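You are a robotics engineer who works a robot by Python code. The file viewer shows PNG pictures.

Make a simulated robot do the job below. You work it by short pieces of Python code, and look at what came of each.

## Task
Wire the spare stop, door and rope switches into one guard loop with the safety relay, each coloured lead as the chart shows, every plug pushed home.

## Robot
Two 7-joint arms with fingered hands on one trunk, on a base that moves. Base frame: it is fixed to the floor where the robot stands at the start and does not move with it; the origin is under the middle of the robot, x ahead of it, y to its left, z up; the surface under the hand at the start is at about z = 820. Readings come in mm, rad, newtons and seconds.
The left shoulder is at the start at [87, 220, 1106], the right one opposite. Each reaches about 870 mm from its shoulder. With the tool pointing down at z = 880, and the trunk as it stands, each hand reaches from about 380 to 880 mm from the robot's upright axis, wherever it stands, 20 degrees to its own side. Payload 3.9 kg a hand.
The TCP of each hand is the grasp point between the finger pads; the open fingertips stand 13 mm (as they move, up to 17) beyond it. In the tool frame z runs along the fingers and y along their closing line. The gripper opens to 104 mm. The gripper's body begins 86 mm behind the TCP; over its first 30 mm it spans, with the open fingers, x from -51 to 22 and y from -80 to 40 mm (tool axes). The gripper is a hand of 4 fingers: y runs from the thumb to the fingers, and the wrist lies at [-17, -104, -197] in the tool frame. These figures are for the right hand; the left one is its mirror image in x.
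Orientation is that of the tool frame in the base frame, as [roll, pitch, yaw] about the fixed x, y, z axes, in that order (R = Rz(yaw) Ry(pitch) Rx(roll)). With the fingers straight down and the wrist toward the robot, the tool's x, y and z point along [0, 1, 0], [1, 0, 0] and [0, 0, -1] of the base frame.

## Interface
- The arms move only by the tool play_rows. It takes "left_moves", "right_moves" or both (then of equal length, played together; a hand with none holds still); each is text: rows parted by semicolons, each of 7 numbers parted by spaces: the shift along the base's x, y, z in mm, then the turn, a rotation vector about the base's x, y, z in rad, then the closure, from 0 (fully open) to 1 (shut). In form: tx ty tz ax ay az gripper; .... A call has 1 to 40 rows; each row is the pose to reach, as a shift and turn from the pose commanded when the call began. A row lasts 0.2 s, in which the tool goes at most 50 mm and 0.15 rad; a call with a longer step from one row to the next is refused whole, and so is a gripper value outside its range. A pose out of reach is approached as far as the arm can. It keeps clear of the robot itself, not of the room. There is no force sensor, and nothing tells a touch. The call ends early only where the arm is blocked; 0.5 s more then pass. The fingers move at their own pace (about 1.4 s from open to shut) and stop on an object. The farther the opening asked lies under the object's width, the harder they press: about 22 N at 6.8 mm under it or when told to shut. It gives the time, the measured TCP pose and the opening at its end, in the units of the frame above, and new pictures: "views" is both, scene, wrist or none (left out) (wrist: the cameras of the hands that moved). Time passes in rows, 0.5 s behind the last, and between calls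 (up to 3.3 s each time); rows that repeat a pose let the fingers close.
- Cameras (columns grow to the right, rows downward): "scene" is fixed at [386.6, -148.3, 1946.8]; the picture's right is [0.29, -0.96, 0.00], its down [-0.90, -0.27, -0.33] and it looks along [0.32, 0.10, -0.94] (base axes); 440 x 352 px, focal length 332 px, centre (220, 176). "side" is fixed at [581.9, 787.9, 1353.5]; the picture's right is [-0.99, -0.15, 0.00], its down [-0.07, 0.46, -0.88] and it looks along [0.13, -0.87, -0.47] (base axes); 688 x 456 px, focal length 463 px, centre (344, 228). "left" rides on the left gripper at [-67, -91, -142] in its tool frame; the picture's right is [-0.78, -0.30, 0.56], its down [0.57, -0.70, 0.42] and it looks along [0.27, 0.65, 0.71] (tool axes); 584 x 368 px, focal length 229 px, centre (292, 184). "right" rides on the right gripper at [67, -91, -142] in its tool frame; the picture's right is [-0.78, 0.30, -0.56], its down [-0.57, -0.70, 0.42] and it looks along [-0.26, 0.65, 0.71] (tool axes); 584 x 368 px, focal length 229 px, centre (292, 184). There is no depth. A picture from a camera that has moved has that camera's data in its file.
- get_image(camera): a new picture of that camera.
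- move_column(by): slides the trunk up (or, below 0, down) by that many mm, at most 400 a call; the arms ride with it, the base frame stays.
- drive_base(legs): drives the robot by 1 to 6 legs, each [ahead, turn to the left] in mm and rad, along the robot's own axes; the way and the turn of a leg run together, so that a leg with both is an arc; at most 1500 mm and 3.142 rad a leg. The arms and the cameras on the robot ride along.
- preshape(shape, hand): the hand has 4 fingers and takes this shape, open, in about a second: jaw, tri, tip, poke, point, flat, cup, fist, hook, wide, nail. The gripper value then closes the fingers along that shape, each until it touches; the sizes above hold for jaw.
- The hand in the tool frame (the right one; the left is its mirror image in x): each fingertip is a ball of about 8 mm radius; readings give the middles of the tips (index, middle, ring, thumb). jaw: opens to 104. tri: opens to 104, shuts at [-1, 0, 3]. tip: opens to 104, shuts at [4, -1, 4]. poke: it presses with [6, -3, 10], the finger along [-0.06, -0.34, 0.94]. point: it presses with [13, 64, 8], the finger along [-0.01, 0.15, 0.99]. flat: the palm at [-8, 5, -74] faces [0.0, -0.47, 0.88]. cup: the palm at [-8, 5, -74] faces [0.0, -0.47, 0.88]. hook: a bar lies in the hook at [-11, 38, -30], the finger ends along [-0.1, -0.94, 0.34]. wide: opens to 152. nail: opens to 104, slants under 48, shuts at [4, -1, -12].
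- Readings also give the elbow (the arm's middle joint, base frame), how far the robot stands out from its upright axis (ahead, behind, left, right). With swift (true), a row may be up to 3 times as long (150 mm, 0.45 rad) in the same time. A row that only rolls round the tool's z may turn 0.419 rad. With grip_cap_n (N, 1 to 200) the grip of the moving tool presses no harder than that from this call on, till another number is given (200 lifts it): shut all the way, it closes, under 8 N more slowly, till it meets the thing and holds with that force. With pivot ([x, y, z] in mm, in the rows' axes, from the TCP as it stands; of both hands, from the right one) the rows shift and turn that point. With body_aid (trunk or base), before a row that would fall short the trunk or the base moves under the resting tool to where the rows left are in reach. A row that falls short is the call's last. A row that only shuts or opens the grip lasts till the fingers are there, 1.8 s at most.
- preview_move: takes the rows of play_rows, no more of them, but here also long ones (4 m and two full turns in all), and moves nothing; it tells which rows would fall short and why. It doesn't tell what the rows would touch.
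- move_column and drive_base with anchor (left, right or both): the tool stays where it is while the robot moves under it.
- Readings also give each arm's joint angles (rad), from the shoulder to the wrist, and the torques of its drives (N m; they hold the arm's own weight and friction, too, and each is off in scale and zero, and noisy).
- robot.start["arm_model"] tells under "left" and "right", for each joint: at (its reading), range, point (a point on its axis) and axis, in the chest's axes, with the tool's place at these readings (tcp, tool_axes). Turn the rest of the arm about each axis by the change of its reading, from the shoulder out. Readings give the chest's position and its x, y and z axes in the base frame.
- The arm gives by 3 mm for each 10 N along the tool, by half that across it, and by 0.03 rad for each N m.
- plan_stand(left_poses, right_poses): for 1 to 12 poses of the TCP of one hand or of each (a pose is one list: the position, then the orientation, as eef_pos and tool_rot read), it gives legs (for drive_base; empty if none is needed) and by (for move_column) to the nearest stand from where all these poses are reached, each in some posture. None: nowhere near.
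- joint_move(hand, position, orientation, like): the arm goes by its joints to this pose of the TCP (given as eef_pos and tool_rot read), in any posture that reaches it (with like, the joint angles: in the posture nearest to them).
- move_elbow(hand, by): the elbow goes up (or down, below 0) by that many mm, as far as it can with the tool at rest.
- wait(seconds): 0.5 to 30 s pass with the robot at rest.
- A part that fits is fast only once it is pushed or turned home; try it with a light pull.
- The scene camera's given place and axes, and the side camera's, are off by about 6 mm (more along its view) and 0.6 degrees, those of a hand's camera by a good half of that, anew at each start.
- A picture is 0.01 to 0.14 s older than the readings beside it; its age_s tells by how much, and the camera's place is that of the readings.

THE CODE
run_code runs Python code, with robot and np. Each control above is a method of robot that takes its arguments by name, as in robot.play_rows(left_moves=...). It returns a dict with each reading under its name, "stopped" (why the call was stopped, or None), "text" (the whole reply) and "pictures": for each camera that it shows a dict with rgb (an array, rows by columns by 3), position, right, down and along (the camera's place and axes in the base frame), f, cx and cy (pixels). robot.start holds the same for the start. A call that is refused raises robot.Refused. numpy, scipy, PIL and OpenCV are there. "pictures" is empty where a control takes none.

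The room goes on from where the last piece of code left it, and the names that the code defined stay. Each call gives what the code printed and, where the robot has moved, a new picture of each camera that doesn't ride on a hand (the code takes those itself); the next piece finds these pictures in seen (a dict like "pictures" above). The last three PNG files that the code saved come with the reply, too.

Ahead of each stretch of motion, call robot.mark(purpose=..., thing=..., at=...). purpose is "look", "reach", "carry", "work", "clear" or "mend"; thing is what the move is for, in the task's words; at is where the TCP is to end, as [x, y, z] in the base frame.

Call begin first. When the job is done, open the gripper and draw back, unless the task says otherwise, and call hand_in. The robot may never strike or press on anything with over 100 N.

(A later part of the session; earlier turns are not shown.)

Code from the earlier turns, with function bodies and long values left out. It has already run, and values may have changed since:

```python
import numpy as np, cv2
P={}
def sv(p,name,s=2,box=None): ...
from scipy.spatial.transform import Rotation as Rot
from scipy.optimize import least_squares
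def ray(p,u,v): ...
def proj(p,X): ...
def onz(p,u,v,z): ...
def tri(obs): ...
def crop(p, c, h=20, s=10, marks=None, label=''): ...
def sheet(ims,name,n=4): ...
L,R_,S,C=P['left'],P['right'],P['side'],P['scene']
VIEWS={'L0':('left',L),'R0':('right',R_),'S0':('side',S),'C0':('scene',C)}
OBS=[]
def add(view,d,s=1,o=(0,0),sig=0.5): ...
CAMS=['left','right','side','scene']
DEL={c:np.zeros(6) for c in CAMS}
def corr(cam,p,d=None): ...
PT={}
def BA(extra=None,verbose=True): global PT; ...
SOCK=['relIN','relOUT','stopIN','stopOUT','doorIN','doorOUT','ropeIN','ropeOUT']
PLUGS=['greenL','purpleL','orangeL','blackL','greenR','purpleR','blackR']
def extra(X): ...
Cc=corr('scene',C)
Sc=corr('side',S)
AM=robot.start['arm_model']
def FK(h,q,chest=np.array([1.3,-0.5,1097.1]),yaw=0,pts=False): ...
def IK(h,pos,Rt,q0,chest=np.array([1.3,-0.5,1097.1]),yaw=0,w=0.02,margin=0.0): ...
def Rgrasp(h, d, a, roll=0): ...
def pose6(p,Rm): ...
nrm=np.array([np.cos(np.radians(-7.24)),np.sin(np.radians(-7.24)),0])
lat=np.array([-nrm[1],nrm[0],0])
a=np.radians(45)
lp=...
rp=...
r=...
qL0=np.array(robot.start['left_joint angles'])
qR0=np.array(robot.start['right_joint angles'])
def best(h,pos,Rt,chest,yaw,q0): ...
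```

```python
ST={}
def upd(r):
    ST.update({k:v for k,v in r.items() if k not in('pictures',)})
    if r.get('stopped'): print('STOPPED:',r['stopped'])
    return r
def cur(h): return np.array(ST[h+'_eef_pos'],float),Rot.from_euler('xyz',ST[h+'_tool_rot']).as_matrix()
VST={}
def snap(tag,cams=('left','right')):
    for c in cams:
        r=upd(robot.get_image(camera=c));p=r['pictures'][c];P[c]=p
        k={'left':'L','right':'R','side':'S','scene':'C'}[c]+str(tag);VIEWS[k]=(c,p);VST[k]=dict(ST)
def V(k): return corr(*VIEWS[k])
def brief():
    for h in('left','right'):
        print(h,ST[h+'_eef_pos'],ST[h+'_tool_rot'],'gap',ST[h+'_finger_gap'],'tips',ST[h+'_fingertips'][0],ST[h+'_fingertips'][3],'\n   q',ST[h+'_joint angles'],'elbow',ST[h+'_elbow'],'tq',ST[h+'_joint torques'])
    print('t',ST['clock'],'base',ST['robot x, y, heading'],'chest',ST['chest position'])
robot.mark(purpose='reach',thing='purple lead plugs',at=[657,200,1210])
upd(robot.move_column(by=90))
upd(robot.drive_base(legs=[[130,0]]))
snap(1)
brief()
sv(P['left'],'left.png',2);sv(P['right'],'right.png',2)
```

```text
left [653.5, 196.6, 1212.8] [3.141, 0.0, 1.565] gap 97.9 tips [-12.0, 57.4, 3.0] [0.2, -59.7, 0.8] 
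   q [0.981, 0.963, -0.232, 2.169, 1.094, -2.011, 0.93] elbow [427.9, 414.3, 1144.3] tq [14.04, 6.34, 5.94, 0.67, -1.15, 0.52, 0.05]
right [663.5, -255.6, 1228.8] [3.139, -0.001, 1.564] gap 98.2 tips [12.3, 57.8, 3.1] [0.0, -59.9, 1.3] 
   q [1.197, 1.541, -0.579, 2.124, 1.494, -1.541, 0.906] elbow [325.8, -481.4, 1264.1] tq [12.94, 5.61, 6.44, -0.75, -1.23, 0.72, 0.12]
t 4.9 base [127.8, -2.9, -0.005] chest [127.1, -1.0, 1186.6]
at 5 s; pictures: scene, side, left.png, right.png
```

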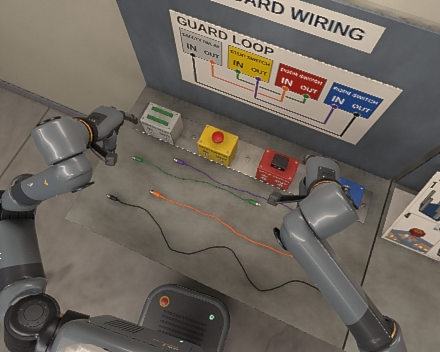

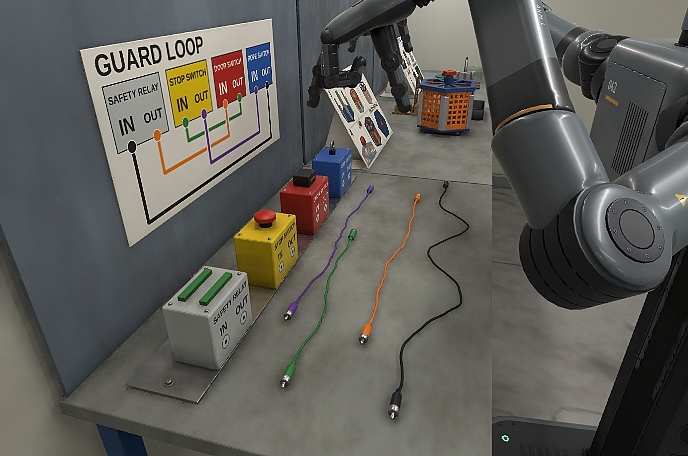

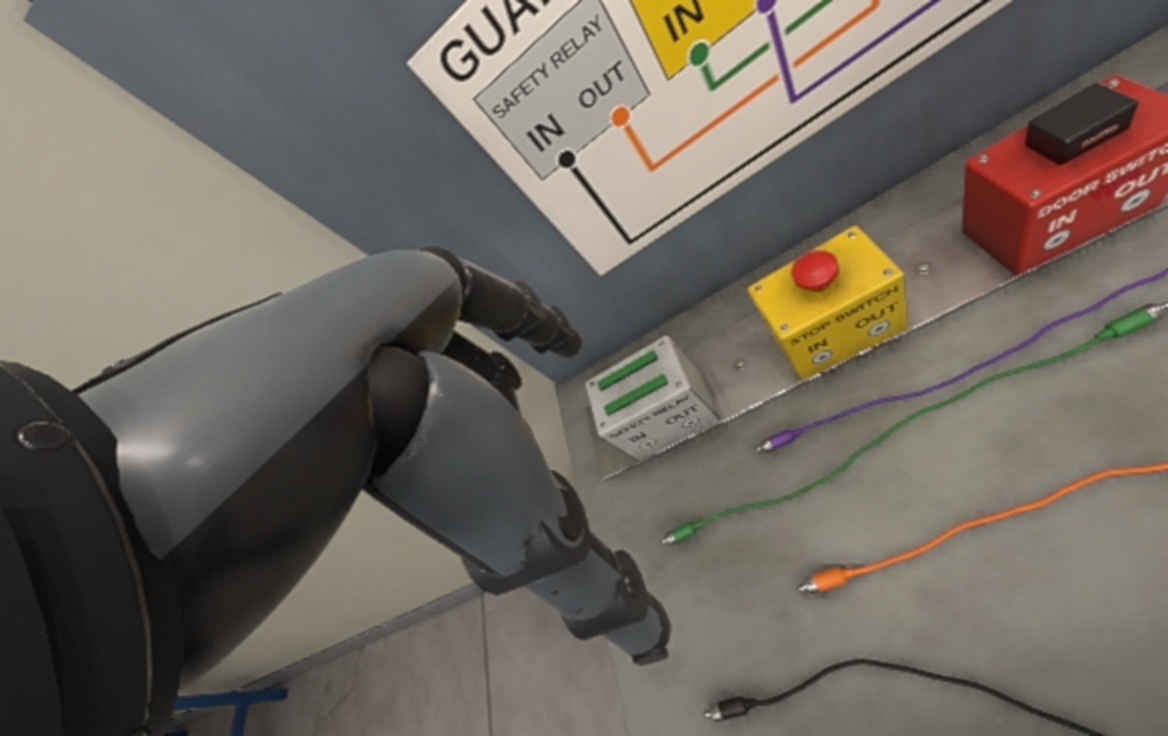

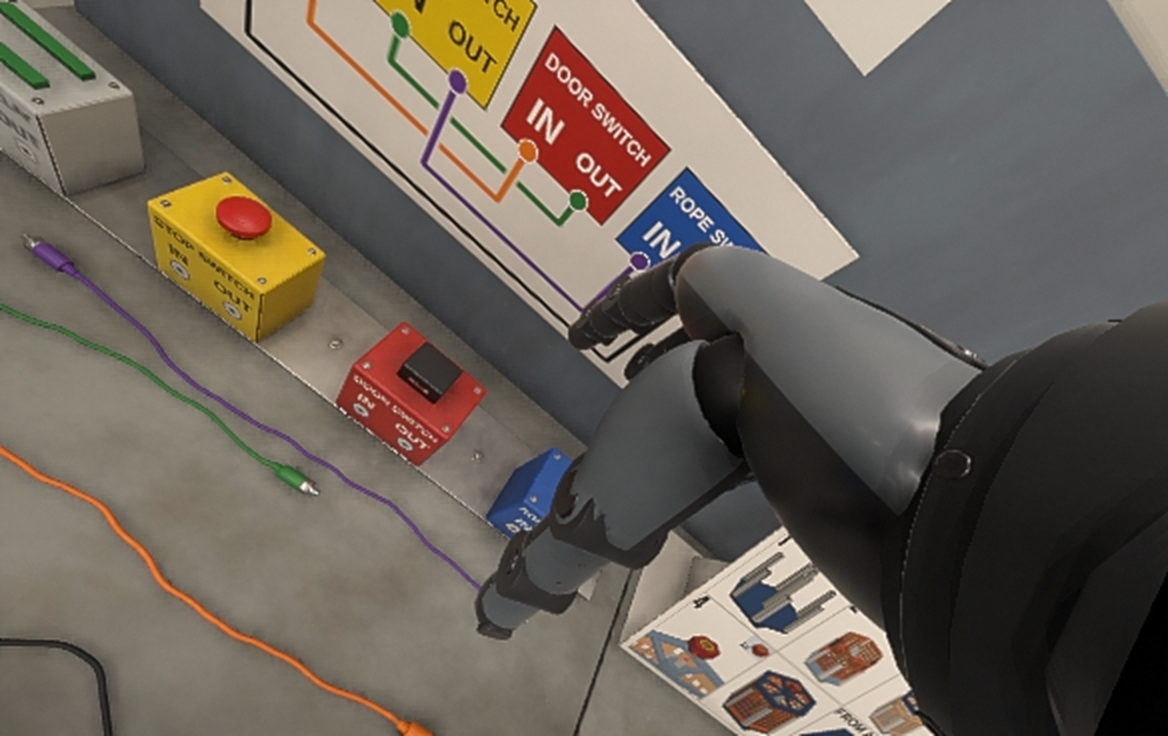

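```python
OBS[:]=[o for o in OBS if not (o[0]=='R0' and o[1] in('doFL','doFR'))]
add('L1',dict(c_relIN=(567,159),c_relOUT=(620,116),c_stopIN=(699,54),cTL=(408,62),cBL=(602,275),kL=(631,241),orL=(654,168),puL=(794,100),stBL=(758,289),stBR=(851,235),stFL=(784,328),stFR=(888,272),doBL=(984,159),doFL=(1035,193),doBR=(1114,84),p1=(740,365),p2=(923,269),relBR=(662,343),relFL=(604,425),relFR=(686,381),stopIN=(822,357),stopOUT=(880,328),doorIN=(1057,239),doorOUT=(1135,201),relOUT=(690,422),relIN=(648,443),purpleL=(782,439),greenL=(684,532),orangeL=(830,578),blackL=(733,708),greenR=(1131,322)),2,sig=0.5)
add('R1',dict(c_stopIN=(400,26),c_stopOUT=(457,81),c_doorIN=(527,151),c_doorOUT=(578,201),c_ropeIN=(639,261),kL=(248,33),orL=(310,22),puL=(425,164),orR=(499,200),grR=(561,223),cTR=(858,256),stBL=(226,180),stFL=(164,204),stBR=(313,253),stFR=(262,280),doBL=(405,330),doFL=(367,364),doBR=(477,392),doFR=(446,428),roBL=(557,455),roFL=(533,499),p2=(335,344),p3=(477,456),relBR=(113,86),relFR=(38,100),stopIN=(180,270),stopOUT=(233,310),doorIN=(361,409),doorOUT=(405,444),purpleL=(52,256),greenR=(292,477)),2,sig=0.5)
from scipy.sparse import lil_matrix
VD={}
def V(k):
    cam,p=VIEWS[k];return corr(cam,p,DEL[cam]+VD.get(k,0))
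def BA(extra=None,verbose=True):
    cnt={}
    for o in OBS: cnt[o[1]]=cnt.get(o[1],0)+1
    names=sorted(n for n in cnt if cnt[n]>=2)
    ob=[o for o in OBS if o[1] in names]
    X0=[PT[n] if n in PT else tri([(V(o[0]),o[2],o[3]) for o in ob if o[1]==n])[0] for n in names]
    idx={n:i for i,n in enumerate(names)}
    byv={v:[o for o in ob if o[0]==v] for v in VIEWS}
    byv={v:(np.array([idx[o[1]] for o in l]),np.array([[o[2],o[3]] for o in l]),np.array([o[4] for o in l]),l) for v,l in byv.items() if l}
    hv=[v for v in byv if v[0] in 'LR'];nh=len(hv);K=24+6*nh
    sc=np.array([1,1,1,1e-3,1e-3,1e-3])
    pr={'left':[2,2,2,4,4,4],'right':[2,2,2,4,4,4],'side':[4,4,8,7,7,7],'scene':[4,4,8,7,7,7]}
    base={}
    for v in byv:
        p=VIEWS[v][1];Rm=np.stack([p['right'],p['down'],p['along']],1).astype(float);U,_,Vt=np.linalg.svd(Rm);base[v]=(U@Vt,np.array(p['position']),p['f'],np.array([p['cx'],p['cy']]))
    def f(x,raw=False):
        D={c:x[6*i:6*i+6] for i,c in enumerate(CAMS)};X=x[K:].reshape(-1,3);r=[];rw=[]
        dv={v:x[24+6*i:30+6*i] for i,v in enumerate(hv)}
        for v,(ii,uv,sg,l) in byv.items():
            d=(D[VIEWS[v][0]]+dv.get(v,0))*sc;Rm,t,ff,cc=base[v]
            Y=(X[ii]-t-Rm@d[:3])@(Rm@Rot.from_rotvec(d[3:]).as_matrix())
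            e=cc+ff*Y[:,:2]/Y[:,2:]-uv
            r.append((e/sg[:,None]).ravel())
            if raw: rw+=list(zip(l,e))
        if raw: return rw
        for c in CAMS: r.append(D[c]/pr[c])
        for v in hv: r.append(dv[v]/[.25,.25,.25,1.2,1.2,1.2])
        if extra: r.append(extra({n:X[i] for n,i in idx.items()}))
        return np.concatenate(r)
    x0=np.concatenate([np.concatenate([DEL[c]/sc for c in CAMS])]+[VD.get(v,np.zeros(6))/sc for v in hv]+[np.ravel(X0)])
    s=least_squares(f,x0,loss='soft_l1',f_scale=2,max_nfev=15)
    for i,c in enumerate(CAMS): DEL[c]=s.x[6*i:6*i+6]*sc
    for i,v in enumerate(hv): VD[v]=s.x[24+6*i:30+6*i]*sc
    PT.update({n:s.x[K+3*i:K+3+3*i] for n,i in idx.items()})
    if verbose:
        print('cost',round(s.cost,1),len(s.fun)-len(s.x))
        cov=np.linalg.inv(s.jac.T@s.jac);sd=np.sqrt(np.diag(cov))
        for i,c in enumerate(CAMS): print(c,DEL[c]/sc,'sd',sd[6*i:6*i+6])
        for o,e in f(s.x,True):
            if np.linalg.norm(e)/o[4]>3: print(' big',o[:2],np.round(e,1))
        for n in SOCK: print(n,PT[n],sd[K+3*idx[n]:K+3+3*idx[n]])
    return s
s=BA(extra)
for n in PLUGS: print(n,PT[n])
zp=PT['greenL'][2]
def pdir(view,a_,b_,z=None):
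    A=onz(V(view),*a_,zp);B=onz(V(view),*b_,zp);d=B-A
    return round(np.degrees(np.arctan2(d[1],d[0])),1),round(np.linalg.norm(d),1),A.round(1),B.round(1)
print('purpleL',pdir('L0',(356.3,159.1),(338.5,167.8)),pdir('R0',(90,71.6),(69.7,54.2)),pdir('C0',(183.8,163.4),(173.6,159.0)),pdir('S0',(295.2,304),(285.8,319)))
print('purpleR',pdir('C0',(326.3,227.2),(338.6,231.9)))
print('greenR',pdir('L0',(498.3,93.8),(525,78.5)),pdir('R0',(189.6,173.6),(206.8,185.9)),pdir('C0',(248.6,200.8),(260.9,205.4)))
print('blackR',pdir('C0',(335.5,298.8),(350,304.5)))
```

```text
cost 81.3 289
left [-0.96  0.75  2.5  -1.15  7.11  0.22] sd [1.65 1.66 1.72 2.5  2.43 2.08]
right [ 3.62  1.82 -2.42 -8.74  1.64 -4.14] sd [2.03 1.73 1.74 3.02 2.29 1.95]
side [-0.25  4.84  2.95 -0.76  1.67  3.64] sd [2.45 2.44 3.13 1.39 2.49 2.73]
scene [ -0.86  -2.58   2.12   0.36 -13.78   4.9 ] sd [2.82 2.91 3.1  2.8  2.62 2.39]
 big ('C0', 'relFL') [ 0.1 -1.2]
 big ('L1', 'relFR') [-3.4  1.4]
relIN [846.27 270.55 856.74] [2.32 2.21 2.53]
relOUT [838.86 211.34 856.67] [2.26 2.06 2.53]
stopIN [817.96  52.02 856.84] [2.21 1.9  2.51]
stopOUT [810.39  -7.64 856.84] [2.21 1.9  2.51]
doorIN [ 790.21 -167.05  856.64] [2.25 2.06 2.52]
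doorOUT [ 782.47 -226.56  856.52] [2.28 2.18 2.52]
ropeIN [ 762.45 -386.23  856.6 ] [2.43 2.64 2.54]
ropeOUT [ 754.69 -445.13  856.74] [2.56 3.   2.54]
greenL [741.89 288.39 826.95]
purpleL [775.81 137.64 826.84]
orangeL [637.18 178.68 826.97]
blackL [579.31 319.38 826.94]
greenR [ 704.91 -153.4   827.07]
purpleR [ 690.53 -426.73  826.89]
blackR [ 475.29 -496.16  826.89]
purpleL (np.float64(78.0), np.float64(45.1), array([770.9, 124.5, 826.9]), array([780.3, 168.6, 826.9])) (np.float64(81.9), np.float64(44.6), array([772.8, 122.5, 826.9]), array([779.1, 166.6, 826.9])) (np.float64(82.0), np.float64(41.8), array([774.6, 124.2, 826.9]), array([780.4, 165.6, 826.9])) (np.float64(82.3), np.float64(44.5), array([773.7, 124.8, 826.9]), array([779.7, 168.9, 826.9]))
purpleR (np.float64(-95.3), np.float64(42.5), array([ 691.9, -412.8,  826.9]), array([ 688. , -455.1,  826.9]))
greenR (np.float64(-95.7), np.float64(42.5), array([ 706.2, -139.7,  826.9]), array([ 702. , -182.1,  826.9])) (np.float64(-92.8), np.float64(42.5), array([ 704.6, -141.3,  826.9]), array([ 702.5, -183.8,  826.9])) (np.float64(-94.8), np.float64(45.2), array([ 706.1, -137.7,  826.9]), array([ 702.4, -182.8,  826.9]))
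blackR (np.float64(-94.3), np.float64(46.3), array([ 476.4, -482.7,  826.9]), array([ 472.9, -528.9,  826.9]))
at 5 s; pictures: none, as the robot has not moved
```

```python
from scipy.interpolate import CubicSpline, PchipInterpolator
from scipy.spatial.transform import RotationSpline, Slerp
GR={'left':0.0,'right':0.0}
def dense(h,wps):
    p0,R0=cur(h);ps=[p0]+[np.array(w[0],float) for w in wps];Rs=[R0]+[w[1] for w in wps]
    c=[0]
    for i in range(1,len(ps)):
        c.append(c[-1]+max(np.linalg.norm(ps[i]-ps[i-1])/50,Rot.from_matrix(Rs[i]@Rs[i-1].T).magnitude()/0.15,1e-3))
    c=np.array(c);t=c/c[-1]
    fp=PchipInterpolator(t,np.array(ps)-p0)
    rv=np.array([Rot.from_matrix(Rr@R0.T).as_rotvec() for Rr in Rs]);fr=PchipInterpolator(t,rv)
    return fp,fr,c[-1],t
def rows(W,n=None,grip=None,gspan=(0,1),speed=0.75,hold=0):
    D={h:dense(h,w) for h,w in W.items()}
    if n is None: n=int(np.ceil(max(d[2] for d in D.values())*1.25/speed))+1
    while True:
        u=np.arange(1,n+1)/n
        # trapezoid speed profile
        ta=0.22;vm=1/(1-ta)
        s=np.where(u<ta,vm*u*u/(2*ta),np.where(u>1-ta,1-vm*(1-u)**2/(2*ta),vm*(u-ta/2)))
        out={};ok=True
        for h,(fp,fr,_,_) in D.items():
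            pp=fp(s);rr=fr(s);g0=GR[h];g1=g0 if grip is None else (grip[h] if isinstance(grip,dict) else grip)
            g=g0+(g1-g0)*np.clip((u-gspan[0])/(gspan[1]-gspan[0]),0,1)
            P_=np.vstack([np.zeros(3),pp]);Rr=Rot.from_rotvec(np.vstack([np.zeros(3),rr]))
            if np.linalg.norm(np.diff(P_,axis=0),axis=1).max()>48 or (Rr[1:]*Rr[:-1].inv()).magnitude().max()>0.145: ok=False
            A=np.column_stack([pp,rr,g]);A=np.vstack([A]+[A[-1:]]*hold);out[h]=A
        if ok: return out
        n+=1
def txt(A): return '; '.join(' '.join(f'{v:.2f}' if i<3 else f'{v:.4f}' for i,v in enumerate(r)) for r in A)
def prev(RW):
    r=robot.preview_move(**{h+'_moves':txt(A) for h,A in RW.items()});print(len(list(RW.values())[0]),'rows:',r['text'])
def play(RW,**kw):
    r=upd(robot.play_rows(**{h+'_moves':txt(A) for h,A in RW.items()},**kw))
    for h,A in RW.items(): GR[h]=float(A[-1,6])
    return r
def dirv(deg): return np.array([np.cos(np.radians(deg)),np.sin(np.radians(deg)),0])
UP=np.array([0,0,1.])
PIN={'left':np.array([-4,0,4.]),'right':np.array([4,0,4.])}
A45=np.radians(45)
dL,dR=dirv(82),dirv(-95.3)
RL,RR=Rgrasp('left',dL,A45),Rgrasp('right',dR,A45)
hl=PT['purpleL']-4*dL+50*UP-12*nrm-RL@PIN['left'];hr=PT['purpleR']-4*dR+50*UP-5*nrm-RR@PIN['right']
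RW=rows({'left':[(hl+[-25,10,110],Rgrasp('left',dL,np.radians(38))),(hl,RL)],'right':[(hr+[-10,15,110],Rgrasp('right',dR,np.radians(38))),(hr,RR)]},grip=0.66,gspan=(0,0.7))
print(hl,hr);prev(RW)
```

```text
[763.35 135.19 882.5 ] [ 685.94 -422.12  882.55]
15 rows: every row is in reach
left fingertips at the last pose, as now bent (base frame): [[824.0, 121.0, 870.0], [761.0, 112.0, 921.0], [758.0, 120.0, 940.0], [708.0, 145.0, 880.0]]
right fingertips at the last pose, as now bent (base frame): [[746.0, -421.0, 870.0], [688.0, -397.0, 921.0], [682.0, -404.0, 940.0], [628.0, -417.0, 880.0]]
at 5 s; pictures: scene, side
```

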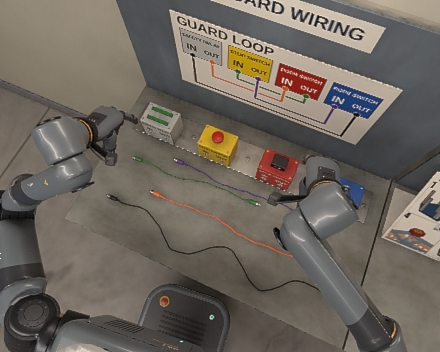

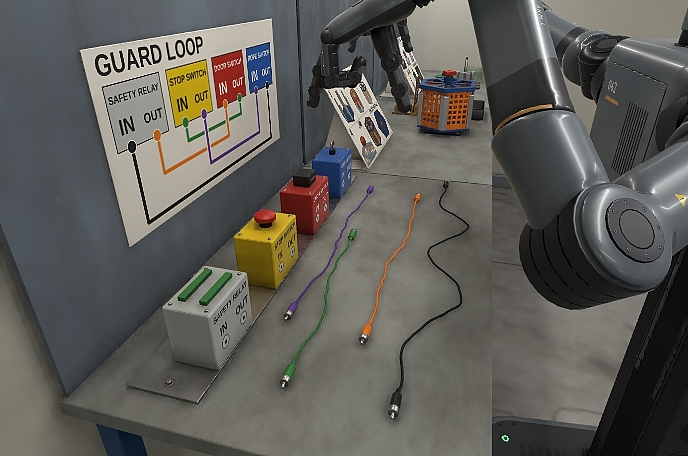

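```python
robot.mark(purpose='reach',thing='purple lead plugs',at=[float(v) for v in hl])
play(RW);snap(2);brief()
sv(P['left'],'left.png',2);sv(P['right'],'right.png',2)
```

```text
left [765.9, 134.7, 878.8] [-3.139, -0.786, 1.433] gap 33.4 tips [-9.1, 25.7, 4.6] [0.3, -26.0, 3.0] 
   q [1.096, 0.632, -1.45, 1.597, 0.307, -1.614, 0.955] elbow [473.4, 321.3, 1100.0] tq [17.57, 4.65, 7.57, 2.72, -1.45, -0.37, 0.03]
right [687.3, -424.2, 879.2] [3.14, 0.782, 1.475] gap 34.5 tips [9.1, 24.7, 4.3] [0.1, -26.5, 2.6] 
   q [0.684, 1.326, -1.199, 1.944, 0.239, -1.398, 0.969] elbow [325.3, -484.4, 1141.0] tq [14.63, 8.71, 6.88, 2.7, -1.16, -0.36, 0.11]
t 8.4 base [127.9, -2.9, -0.005] chest [129.4, -0.6, 1189.2]
at 8 s; pictures: scene, side, left.png, right.png
```

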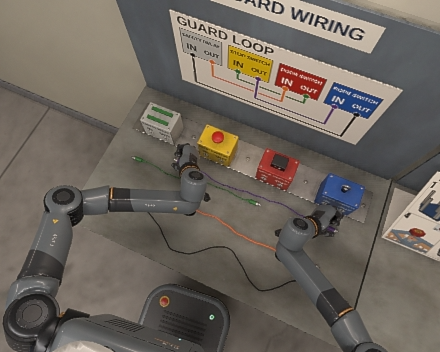

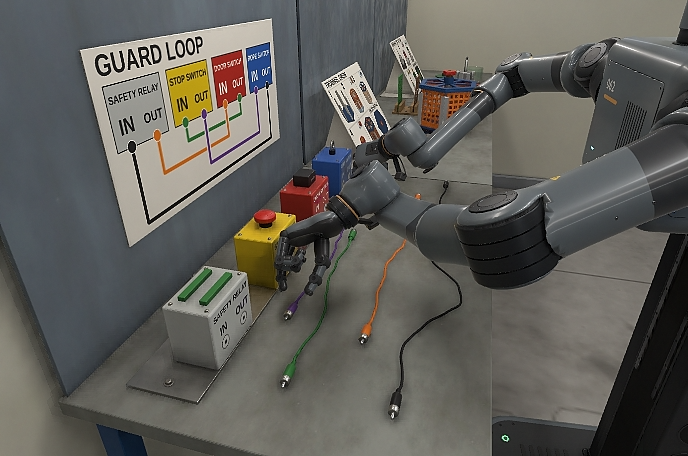

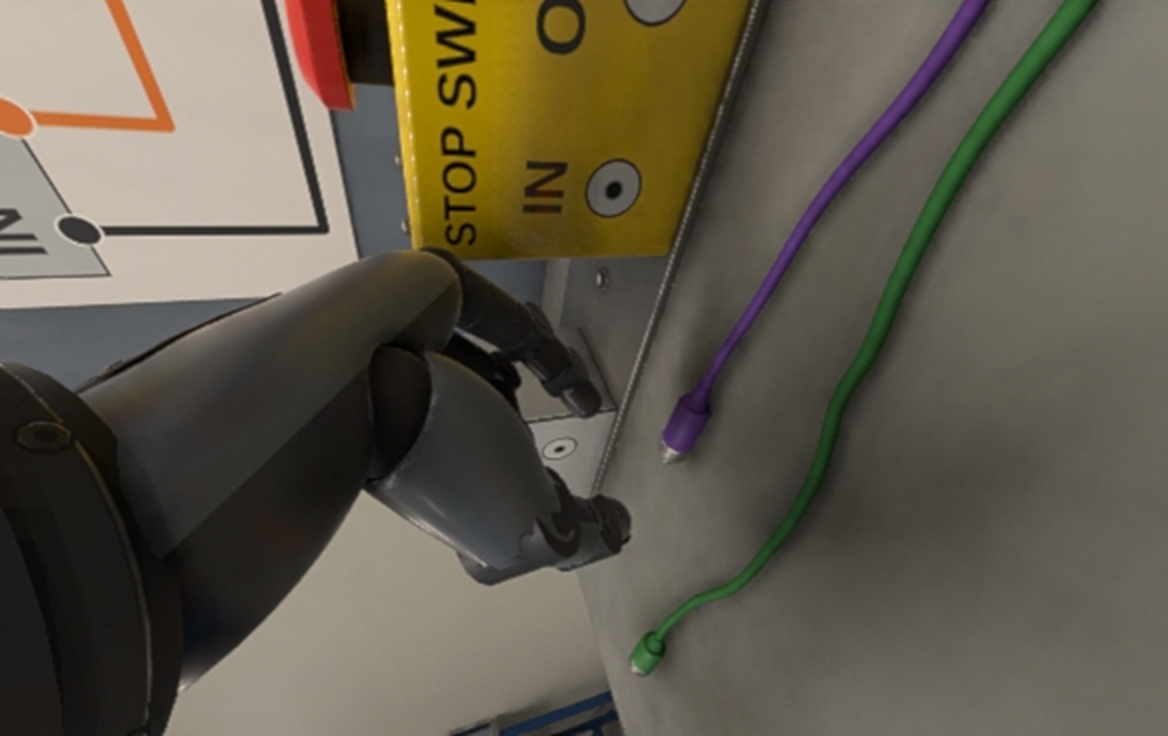

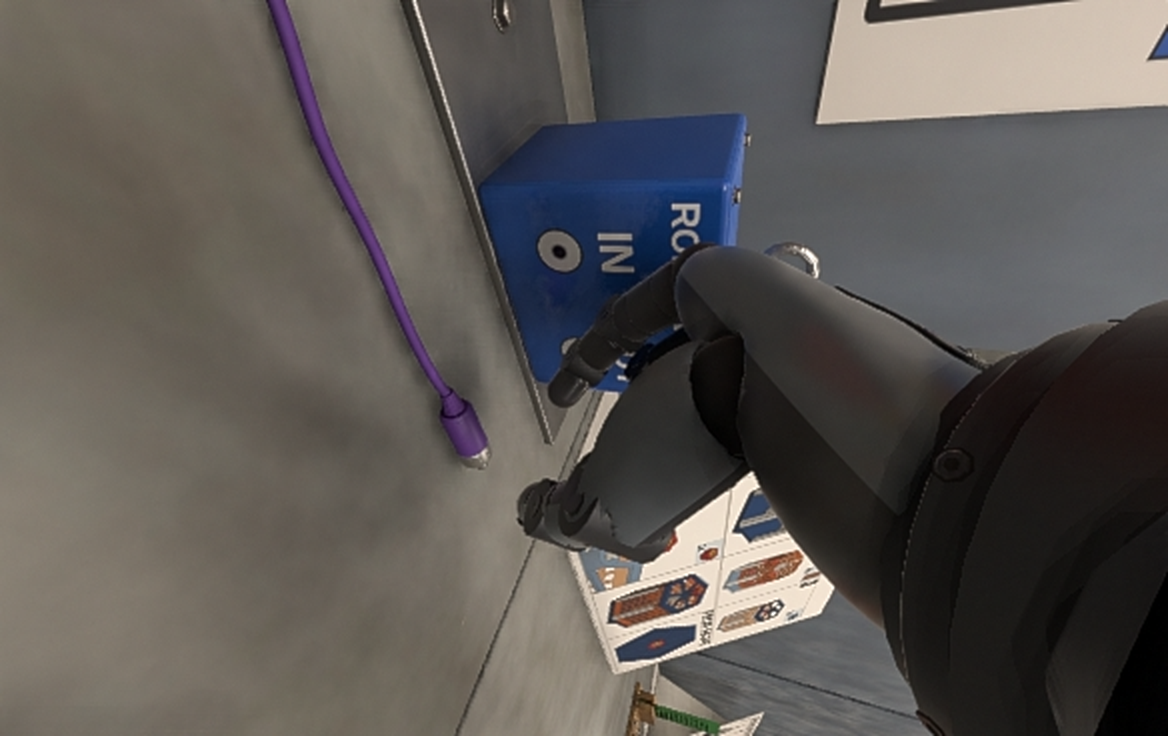

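```python
def tips(h,st=None):
    st=st or ST;p=np.array(st[h+'_eef_pos']);Rm=Rot.from_euler('xyz',st[h+'_tool_rot']).as_matrix()
    f=np.array(st[h+'_fingertips']);return p+Rm@f[0],p+Rm@f[3]
def sphere_marks(v,X,r=8,n=24):
    d=X-v['position'];d/=np.linalg.norm(d);a_=np.cross(d,[0.3,0.2,1]);a_/=np.linalg.norm(a_);b_=np.cross(d,a_)
    return [proj(v,X+r*(np.cos(t)*a_+np.sin(t)*b_)) for t in np.linspace(0,2*np.pi,n,endpoint=False)]
def circ(v,X,ax,r,n=20):
    ax=np.array(ax,float);a_=np.cross(ax,[0.01,0.02,1]);a_/=np.linalg.norm(a_);b_=np.cross(ax,a_)
    return [proj(v,X+r*(np.cos(t)*a_+np.sin(t)*b_)) for t in np.linspace(0,2*np.pi,n,endpoint=False)]
def gam(v,g=0.6):
    q=dict(v);q['rgb']=(255*(v['rgb']/255.)**g).astype(np.uint8);return q
def plugm(v,c,d):
    # c: middle of the coloured barrel
    return circ(v,c-13*d,d,7.5)+circ(v,c+13*d,d,7.5)+circ(v,c+21*d,d,7.5)+[proj(v,c+s*d) for s in(21,25,29,32)]
ims=[]
for k,h,so,pl,d in[('L2','left',['stopIN','relOUT'],'purpleL',dL),('R2','right',['ropeIN','p3'],'purpleR',dR)]:
    v=V(k);i_,t_=tips(h,VST[k])
    ims.append(crop(gam(v,.5),proj(v,i_),22,7,sphere_marks(v,i_),k+' index'));ims.append(crop(gam(v,.5),proj(v,t_),22,7,sphere_marks(v,t_),k+' thumb'))
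    for s_ in so: ims.append(crop(v,proj(v,PT[s_]),22,7,circ(v,PT[s_],nrm,10)+[proj(v,PT[s_])],s_))
    ims.append(crop(v,proj(v,PT[pl]),26,6,plugm(v,PT[pl],d),pl))
sheet(ims,'a.png',5)
```

```text
at 8 s; pictures: a.png
```

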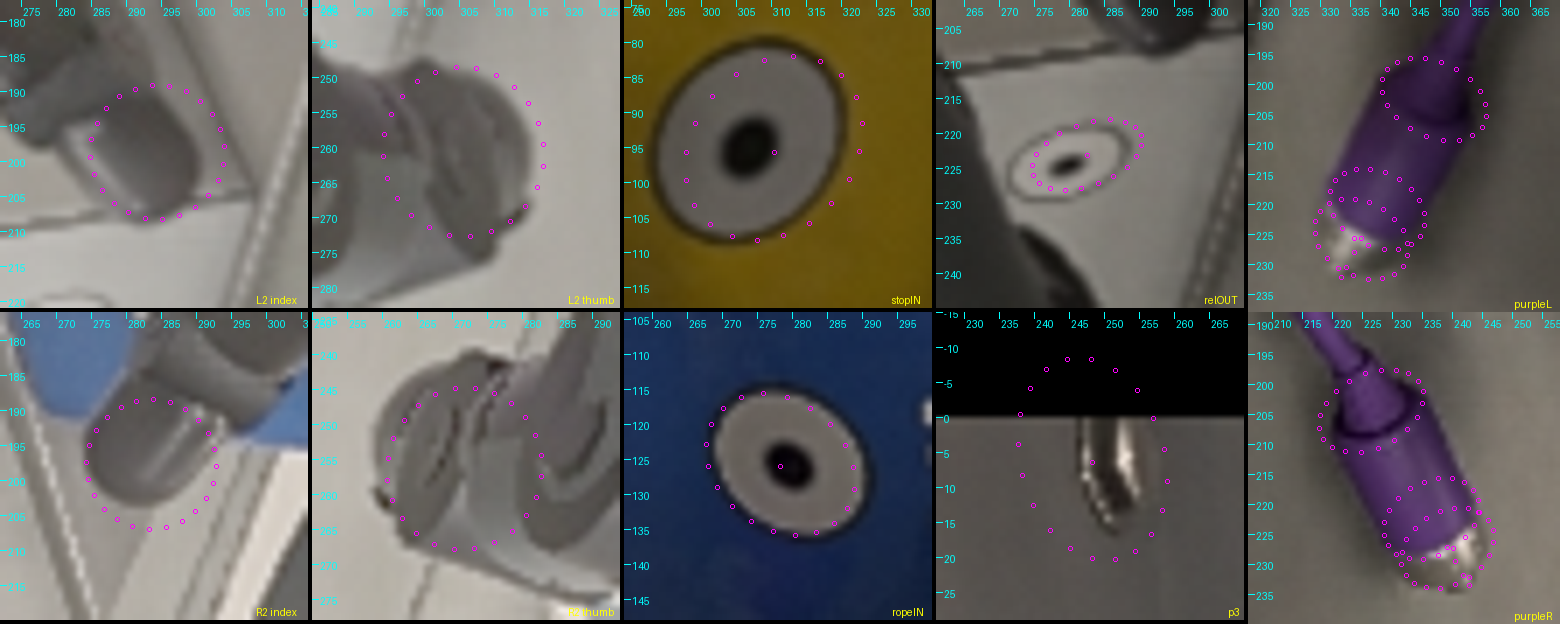

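```python
from scipy import ndimage as ndi
def hole(k,name,rad=6):
    v=V(k);uv=proj(v,PT[name]);g=v['rgb'].astype(float).mean(2)
    m=np.array(circ(v,PT[name],nrm,5.8,24))-uv
    gs=ndi.gaussian_filter(g,1.0)
    yy,xx=np.mgrid[0:g.shape[0],0:g.shape[1]]+0.5
    # dark centre with a bright ring round it
    best_=None
    for du in np.arange(-rad,rad+.1,0.5):
        for dv in np.arange(-rad,rad+.1,0.5):
            c=uv+[du,dv];ring=ndi.map_coordinates(g,[(c+m)[:,1]-.5,(c+m)[:,0]-.5],order=1)
            sc_=ring.mean()-ring.std()-ndi.map_coordinates(gs,[[c[1]-.5],[c[0]-.5]],order=1)[0]
            if best_ is None or sc_>best_[0]: best_=(sc_,c,np.median(ring))
    c=best_[1]
    for it in range(3):
        mask=np.zeros((g.shape[0],g.shape[1]),np.uint8)
        cv2.fillPoly(mask,[np.round((c+m-0.5)*16).astype(np.int32)],1,shift=4)
        w=np.clip(best_[2]*0.88-g,0,None)*mask
        c=np.array([(w*xx).sum(),(w*yy).sum()])/w.sum()
    return c,best_[0]
def addholes(k,names,sig=0.2):
    for n in names:
        c,q=hole(k,n);print(k,n,c,'pred off',c-proj(V(k),PT[n]),round(q))
        OBS[:]=[o for o in OBS if not(o[0]==k and o[1]==n)];OBS.append((k,n,c[0],c[1],sig))
addholes('L2',['stopIN','relOUT']);addholes('R2',['ropeIN'])
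add('L2',dict(c_relIN=(80,230),kL=(323,230),orL=(170,127),p1=(601,279)),2,sig=0.7)
add('R2',dict(roBL=(747,139),roFL=(738,195),kR=(870,16),cBR=(816,124)),2,sig=0.8)
add('L2',dict(greenL=(648,653),purpleL=(684,424)),2,sig=0.8);add('R2',dict(purpleR=(464,429)),2,sig=0.8)
FIX={}
for k,h,oi,ot in[('L2','left',(291.5,199.3),(303.7,260)),('R2','right',(282.8,194.5),(269.5,253))]:
    i_,t_=tips(h,VST[k])
    for n,X,o in[(k+'i',i_,oi),(k+'t',t_,ot)]:
        FIX[n]=X;PT[n]=X.copy();OBS.append((k,n,o[0],o[1],1.7));OBS.append((k,n,o[0],o[1],1.7))
def extra(X):
    r=[]
    for grp in (SOCK,PLUGS,['p1','p2','p3'],[n for n in X if n[-2:] in('BL','BR','FL','FR') and n[0]!='c']):
        z=np.array([X[n][2] for n in grp]);r+=list((z-z.mean())/0.3)
    for n in FIX: r+=list((X[n]-FIX[n])/0.3)
    Sx=np.array([X[n] for n in SOCK]);m=Sx.mean(0);d=Sx[0]+Sx[1]-Sx[6]-Sx[7];d[2]=0;d/=np.linalg.norm(d)
    r+=list((Sx-m)@np.array([d[1],-d[0],0])/0.3)
    pit=(Sx[0::2]-Sx[1::2])@d;r+=list((pit-pit.mean())/0.15)
    return np.array(r)
s=BA(extra)
for n in PLUGS+['p1']: print(n,PT[n])
Sx=np.array([PT[n] for n in SOCK]);print(np.linalg.norm(np.diff(Sx,axis=0),axis=1),np.degrees(np.arctan2(*(Sx[0]-Sx[7])[:2])))
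```

```text
L2 stopIN [306.9   95.15] pred off [-3.63 -0.57] 76
L2 relOUT [279.82 224.71] pred off [-2.82  1.46] 74
R2 ropeIN [279.62 126.01] pred off [ 1.32 -0.11] 85
cost 94.0 345
left [ 0.24  1.02  0.97  1.08  8.15 -0.1 ] sd [0.64 0.72 0.65 1.78 1.33 1.48]
right [ 4.55  4.07 -3.19 -6.61  1.23 -4.22] sd [0.73 0.8  0.62 1.84 1.65 1.54]
side [ 1.62  2.41  6.91 -0.27  2.25  3.33] sd [1.81 1.37 1.32 1.18 1.85 2.08]
scene [ -0.88  -1.15   3.26   0.11 -13.08   4.98] sd [2.55 2.68 1.39 2.41 2.21 1.76]
 big ('C0', 'relFL') [ 0.  -1.3]
 big ('L1', 'relFR') [-3.4  1.5]
relIN [843.26 268.11 859.73] [0.97 0.69 0.59]
relOUT [835.68 208.89 859.81] [0.88 0.65 0.54]
stopIN [815.3   49.94 859.61] [0.82 0.52 0.53]
stopOUT [807.75  -9.3  859.71] [0.82 0.54 0.57]
doorIN [ 787.55 -168.11  859.62] [0.83 0.57 0.58]
doorOUT [ 779.89 -227.35  859.56] [0.86 0.61 0.59]
ropeIN [ 759.74 -386.02  859.67] [0.96 0.72 0.56]
ropeOUT [ 752.13 -445.25  859.69] [1.06 0.82 0.6 ]
greenL [739.86 285.21 829.37]
purpleL [773.43 135.34 829.35]
orangeL [635.45 176.26 829.46]
blackL [577.92 316.3  829.44]
greenR [ 702.89 -154.71  829.52]
purpleR [ 687.93 -426.8   829.38]
blackR [ 473.87 -496.07  829.4 ]
p1 [884.23 121.81 826.95]
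[ 59.7  160.25  59.72 160.09  59.73 159.95  59.71] 7.280038388730589
at 8 s; pictures: none, as the robot has not moved
```

```python
nrm=dirv(-7.28);lat=dirv(82.72)
Sc=V('S0')
def onplane(p,u,v,X,n):
    o,d=ray(p,u,v);return o+d*((np.array(X)-o)@n)/(d@n)
p0=np.array([527.1,200.3,1120.6]);R0=Rot.from_euler('xyz',[-3.14,-0.001,1.57]).as_matrix()
for nm,uv,xx in[('ringPIP',(263,650),33),('ringDIP',(360,640),31),('ringMCP',(263,490),34),('ringtip',(385,577),30),('thumbtip',(515,725),0),('indextip',(150,697),-12)]:
    X=onplane(Sc,370+uv[0]/4,uv[1]/4,p0+R0@[xx,0,0],R0[:,0]);print(nm,R0.T@(X-p0))
def plugm(v,c,d,r=7):
    return circ(v,c-13*d,d,r)+circ(v,c+13*d,d,r)+circ(v,c+21*d,d,r)+[proj(v,c+s*d) for s in(-23,21,25,29,32)]
snap(2,('side','scene'))
ims=[crop(gam(V('L2'),.7),proj(V('L2'),PT['purpleL']),26,10,plugm(V('L2'),PT['purpleL'],dL),'purpleL'),crop(gam(V('R2'),.7),proj(V('R2'),PT['purpleR']),26,10,plugm(V('R2'),PT['purpleR'],dR),'purpleR'),
crop(V('R0'),proj(V('R0'),PT['purpleL']),26,10,plugm(V('R0'),PT['purpleL'],dL),'purpleL'),crop(V('S0'),proj(V('S0'),PT['purpleL']),26,10,plugm(V('S0'),PT['purpleL'],dL),'purpleL')]
sheet(ims,'a.png',2)
v=V('S2');i_,t_=tips('left')
crop(gam(v),(305,265),50,9,sphere_marks(v,i_)+sphere_marks(v,t_)).save('b.png')
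```

```text
ringPIP [ 33.    23.06 -32.25]
ringDIP [ 31.    -5.7  -36.19]
ringMCP [ 34.    27.45 -81.84]
ringtip [ 30.  -10.9 -55.9]
thumbtip [ -0.   -61.11   0.88]
indextip [-12.    56.67   2.28]
at 8 s; pictures: a.png, b.png
```

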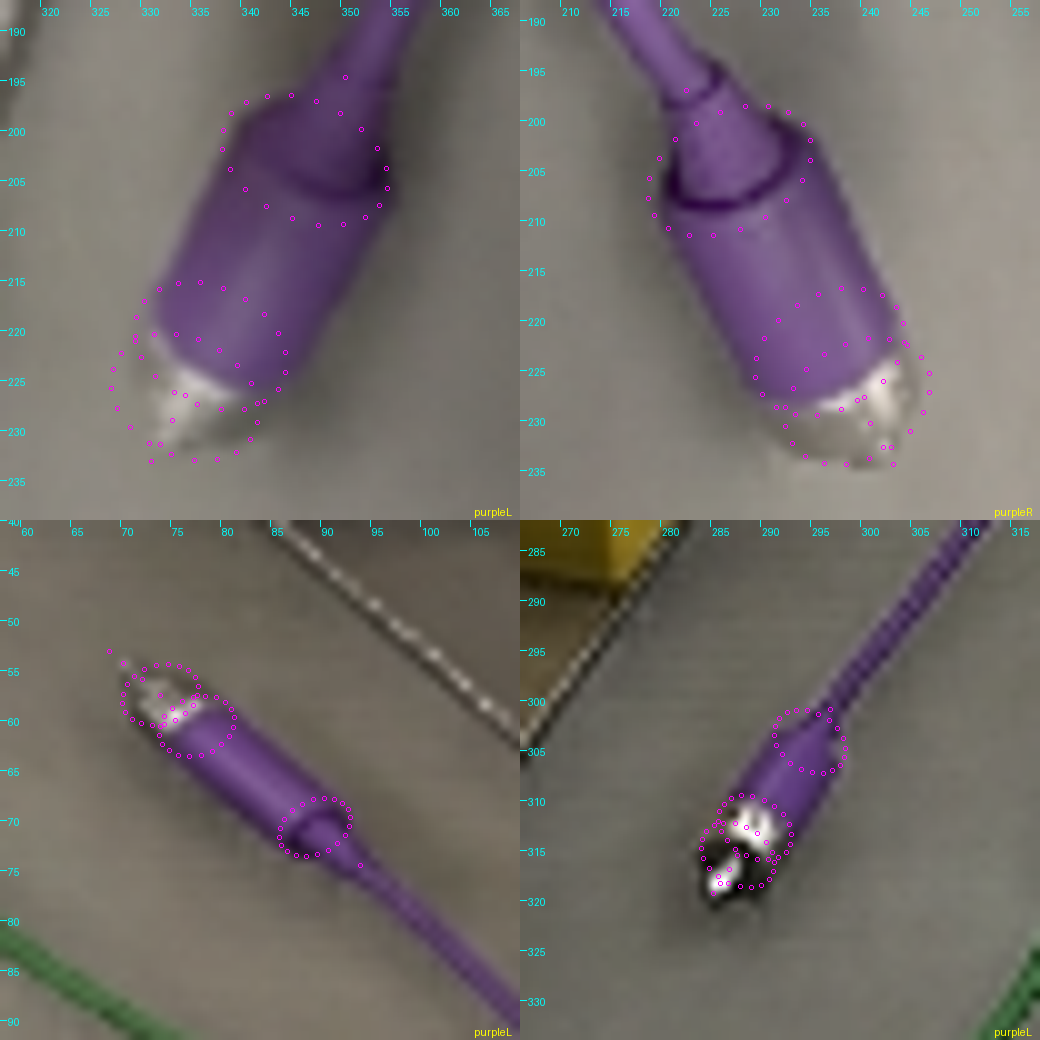

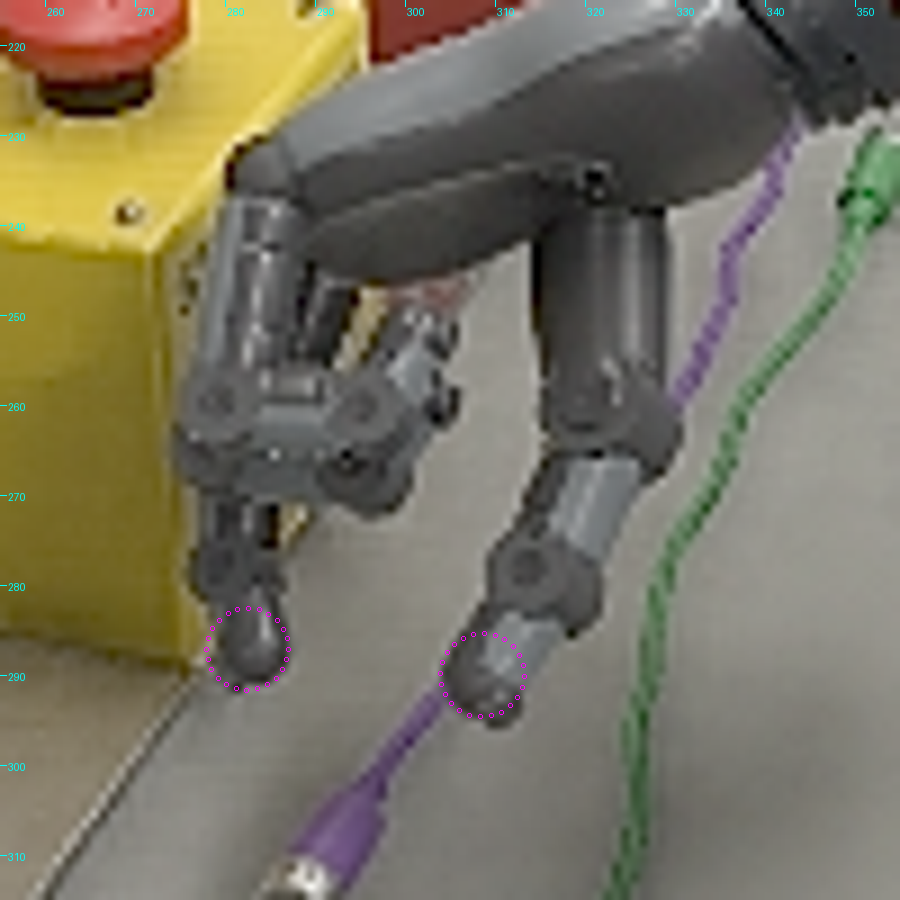

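```python
PIN={'left':np.array([-4,-0.1,3.9]),'right':np.array([4.15,-0.8,3.6])}
CL={'left':np.array([-8.5,31.4,1.4]),'right':np.array([8.1,31.2,1.6])}
def Mh(h):
    c=CL[h]/np.linalg.norm(CL[h]);z=np.array([0,0,1.]);z=z-c*(c@z);z/=np.linalg.norm(z)
    return np.stack([np.cross(c,z),c,z],1)
def Rg(h,d,a=A45,roll=0): return Rgrasp(h,d,a,roll)@Mh(h).T
def pinch_pose(h,X,d,a=A45,roll=0):
    Rm=Rg(h,d,a,roll);return np.array(X)-Rm@PIN[h],Rm
def pinch_now(h):
    p,Rm=cur(h);return p+Rm@PIN[h]
gl=PT['purpleL']-4*dL;gr=PT['purpleR']-4*dR;gl[2]=gr[2]=831.3
W={'left':[pinch_pose('left',gl+22*UP,dL),pinch_pose('left',gl,dL)],'right':[pinch_pose('right',gr+22*UP,dR),pinch_pose('right',gr,dR)]}
RW=rows(W,n=7,grip=0.72,gspan=(0,0.7));prev(RW)
robot.mark(purpose='reach',thing='purple lead plugs',at=[float(v) for v in W['left'][-1][0]])
play(RW);snap(3,('left','right','side'));brief()
def perr(h,p,Rm):
    a_,b_=cur(h);return (a_-p).round(2),(Rot.from_matrix(b_@Rm.T).as_rotvec()*1000).round(1)
for h in W: print(h,perr(h,*W[h][-1]),tips(h))
ims=[crop(gam(V('L3')),(292,228),55,6,plugm(V('L3'),PT['purpleL'],dL)),crop(gam(V('R3')),(280,222),55,6,plugm(V('R3'),PT['purpleR'],dR)),crop(gam(V('S3')),(300,295),55,6)]
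sheet(ims,'a.png',2)
```

```text
7 rows: every row is in reach
left fingertips at the last pose, as now bent (base frame): [[800.0, 129.0, 835.0], [762.0, 109.0, 878.0], [754.0, 117.0, 896.0], [749.0, 134.0, 831.0]]
right fingertips at the last pose, as now bent (base frame): [[715.0, -424.0, 834.0], [683.0, -395.0, 877.0], [674.0, -401.0, 895.0], [664.0, -417.0, 830.0]]
left [775.1, 131.0, 839.1] [2.844, -0.742, 1.793] gap 28.7 tips [-8.6, 21.4, 3.4] [0.5, -24.5, 3.2] 
   q [1.026, 0.501, -1.51, 1.403, 0.12, -1.642, 1.227] elbow [468.8, 289.1, 1063.4] tq [18.08, 3.61, 6.85, 2.64, -1.39, -0.51, 0.04]
right [687.3, -419.4, 838.9] [2.86, 0.746, 1.135] gap 29.1 tips [8.2, 20.5, 4.2] [0.6, -24.1, 3.4] 
   q [0.63, 1.189, -1.26, 1.817, 0.016, -1.492, 1.257] elbow [335.6, -469.3, 1102.1] tq [14.84, 7.13, 6.32, 2.81, -1.16, -0.54, 0.08]
t 10.3 base [127.9, -2.9, -0.005] chest [129.9, 0.9, 1190.2]
left (array([ 3.33, -0.55,  2.33]), array([ 2.1, -2. , -1.9])) (array([797.88, 127.55, 835.52]), array([751.56, 133.16, 831.89]))
right (array([-0.52,  3.83,  2.08]), array([-0.8,  8.1, -2.4])) (array([ 709.23, -421.72,  834.56]), array([ 664.5 , -415.76,  831.18]))
at 10 s; pictures: scene, side, a.png
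```

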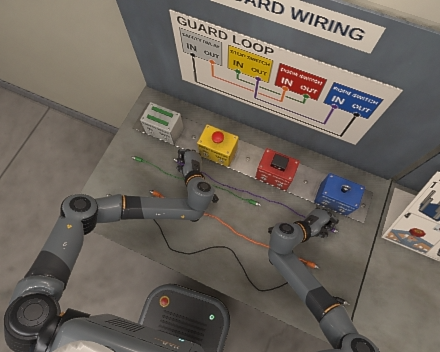

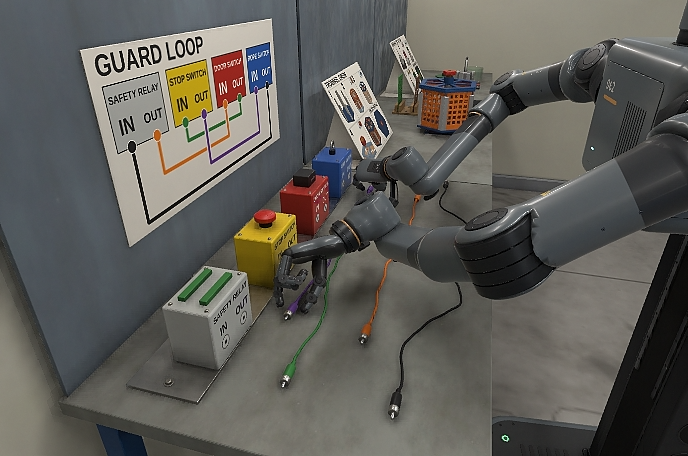

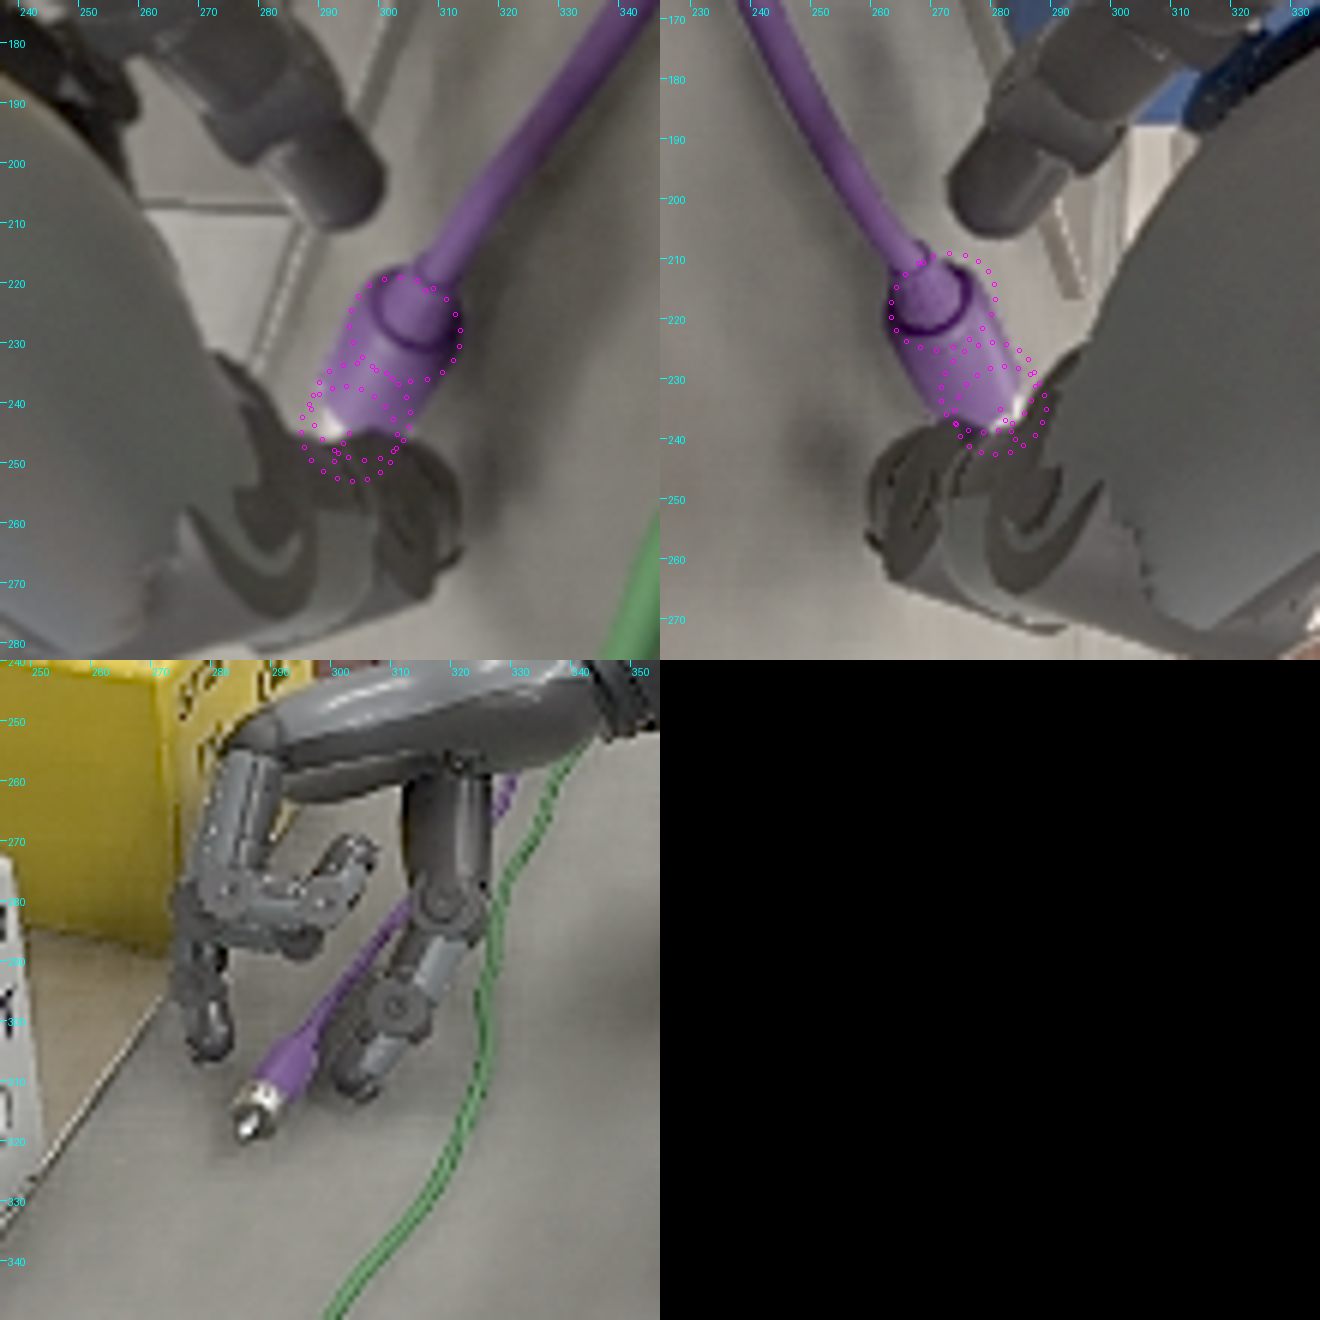

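```python
snap(3,('left','right'));brief()
for h in W: print(h,perr(h,*W[h][-1]),tips(h))
print(ST['chest axes'])
```

```text
left [775.1, 131.0, 839.1] [2.844, -0.742, 1.793] gap 28.7 tips [-8.6, 21.4, 3.4] [0.5, -24.5, 3.2] 
   q [1.026, 0.501, -1.51, 1.403, 0.12, -1.642, 1.227] elbow [468.8, 289.1, 1063.4] tq [18.08, 3.61, 6.85, 2.64, -1.39, -0.51, 0.04]
right [687.3, -419.4, 838.9] [2.86, 0.746, 1.135] gap 29.1 tips [8.2, 20.5, 4.2] [0.6, -24.1, 3.4] 
   q [0.63, 1.189, -1.26, 1.817, 0.016, -1.492, 1.257] elbow [335.6, -469.3, 1102.1] tq [14.84, 7.13, 6.32, 2.81, -1.16, -0.54, 0.08]
t 10.3 base [127.9, -2.9, -0.005] chest [129.9, 0.9, 1190.2]
left (array([ 3.33, -0.55,  2.33]), array([ 2.1, -2. , -1.9])) (array([797.88, 127.55, 835.52]), array([751.56, 133.16, 831.89]))
right (array([-0.52,  3.83,  2.08]), array([-0.8,  8.1, -2.4])) (array([ 709.23, -421.72,  834.56]), array([ 664.5 , -415.76,  831.18]))
[[1.0, -0.0051, -0.0001], [0.0051, 1.0, 0.0001], [0.0001, -0.0001, 1.0]]
at 10 s; pictures: none, as the robot has not moved
```

```python
def simple(d):
    return {h:np.array(A,float) for h,A in d.items()}
sl=np.array([-2.0,0.8,-2.6]);sr=np.array([1.0,-3.3,-1.9])
RW=simple({'left':[[*(sl*[1,1,.5]),0,0,0,0.76],[*sl,0,0,0,0.82],[*sl,0,0,0,1]],'right':[[*(sr*[1,1,.5]),0,0,0,0.76],[*sr,0,0,0,0.82],[*sr,0,0,0,1]]})
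play(RW);snap(4,('left','right','side'));brief()
for h in W: print(h,perr(h,*W[h][-1]),tips(h))
ims=[crop(gam(V('L4')),(292,228),45,7,plugm(V('L4'),PT['purpleL'],dL)),crop(gam(V('R4')),(280,222),45,7,plugm(V('R4'),PT['purpleR'],dR)),crop(gam(V('S4')),(295,300),30,10,plugm(V('S4'),PT['purpleL'],dL))]
sheet(ims,'a.png',2)
```

```text
left [770.7, 132.7, 835.8] [2.844, -0.742, 1.791] gap 13.4 tips [-8.5, 8.7, 2.4] [2.4, -9.5, 1.2] 
   q [1.037, 0.513, -1.529, 1.421, 0.133, -1.646, 1.244] elbow [468.1, 293.7, 1069.1] tq [16.67, 3.28, 6.29, 2.54, -0.89, -0.57, 0.0]
right [690.4, -423.2, 838.0] [2.857, 0.745, 1.137] gap 12.6 tips [7.9, 7.7, 2.4] [-2.9, -9.6, 0.7] 
   q [0.628, 1.19, -1.258, 1.805, 0.016, -1.48, 1.255] elbow [338.0, -468.5, 1101.2] tq [13.87, 7.78, 5.78, 2.38, -0.69, -0.7, 0.11]
t 11.8 base [127.9, -2.9, -0.005] chest [130.7, 0.8, 1187.7]
left (array([-1.07,  1.15, -0.97]), array([ 2.1, -2. , -3.9])) (array([780.91, 128.39, 830.25]), array([761.21, 135.11, 834.52]))
right (array([2.58, 0.03, 1.18]), array([-0.9,  5.7,  1.6])) (array([ 700.12, -421.41,  832.54]), array([ 680.36, -423.42,  837.49]))
at 12 s; pictures: scene, side, a.png
```

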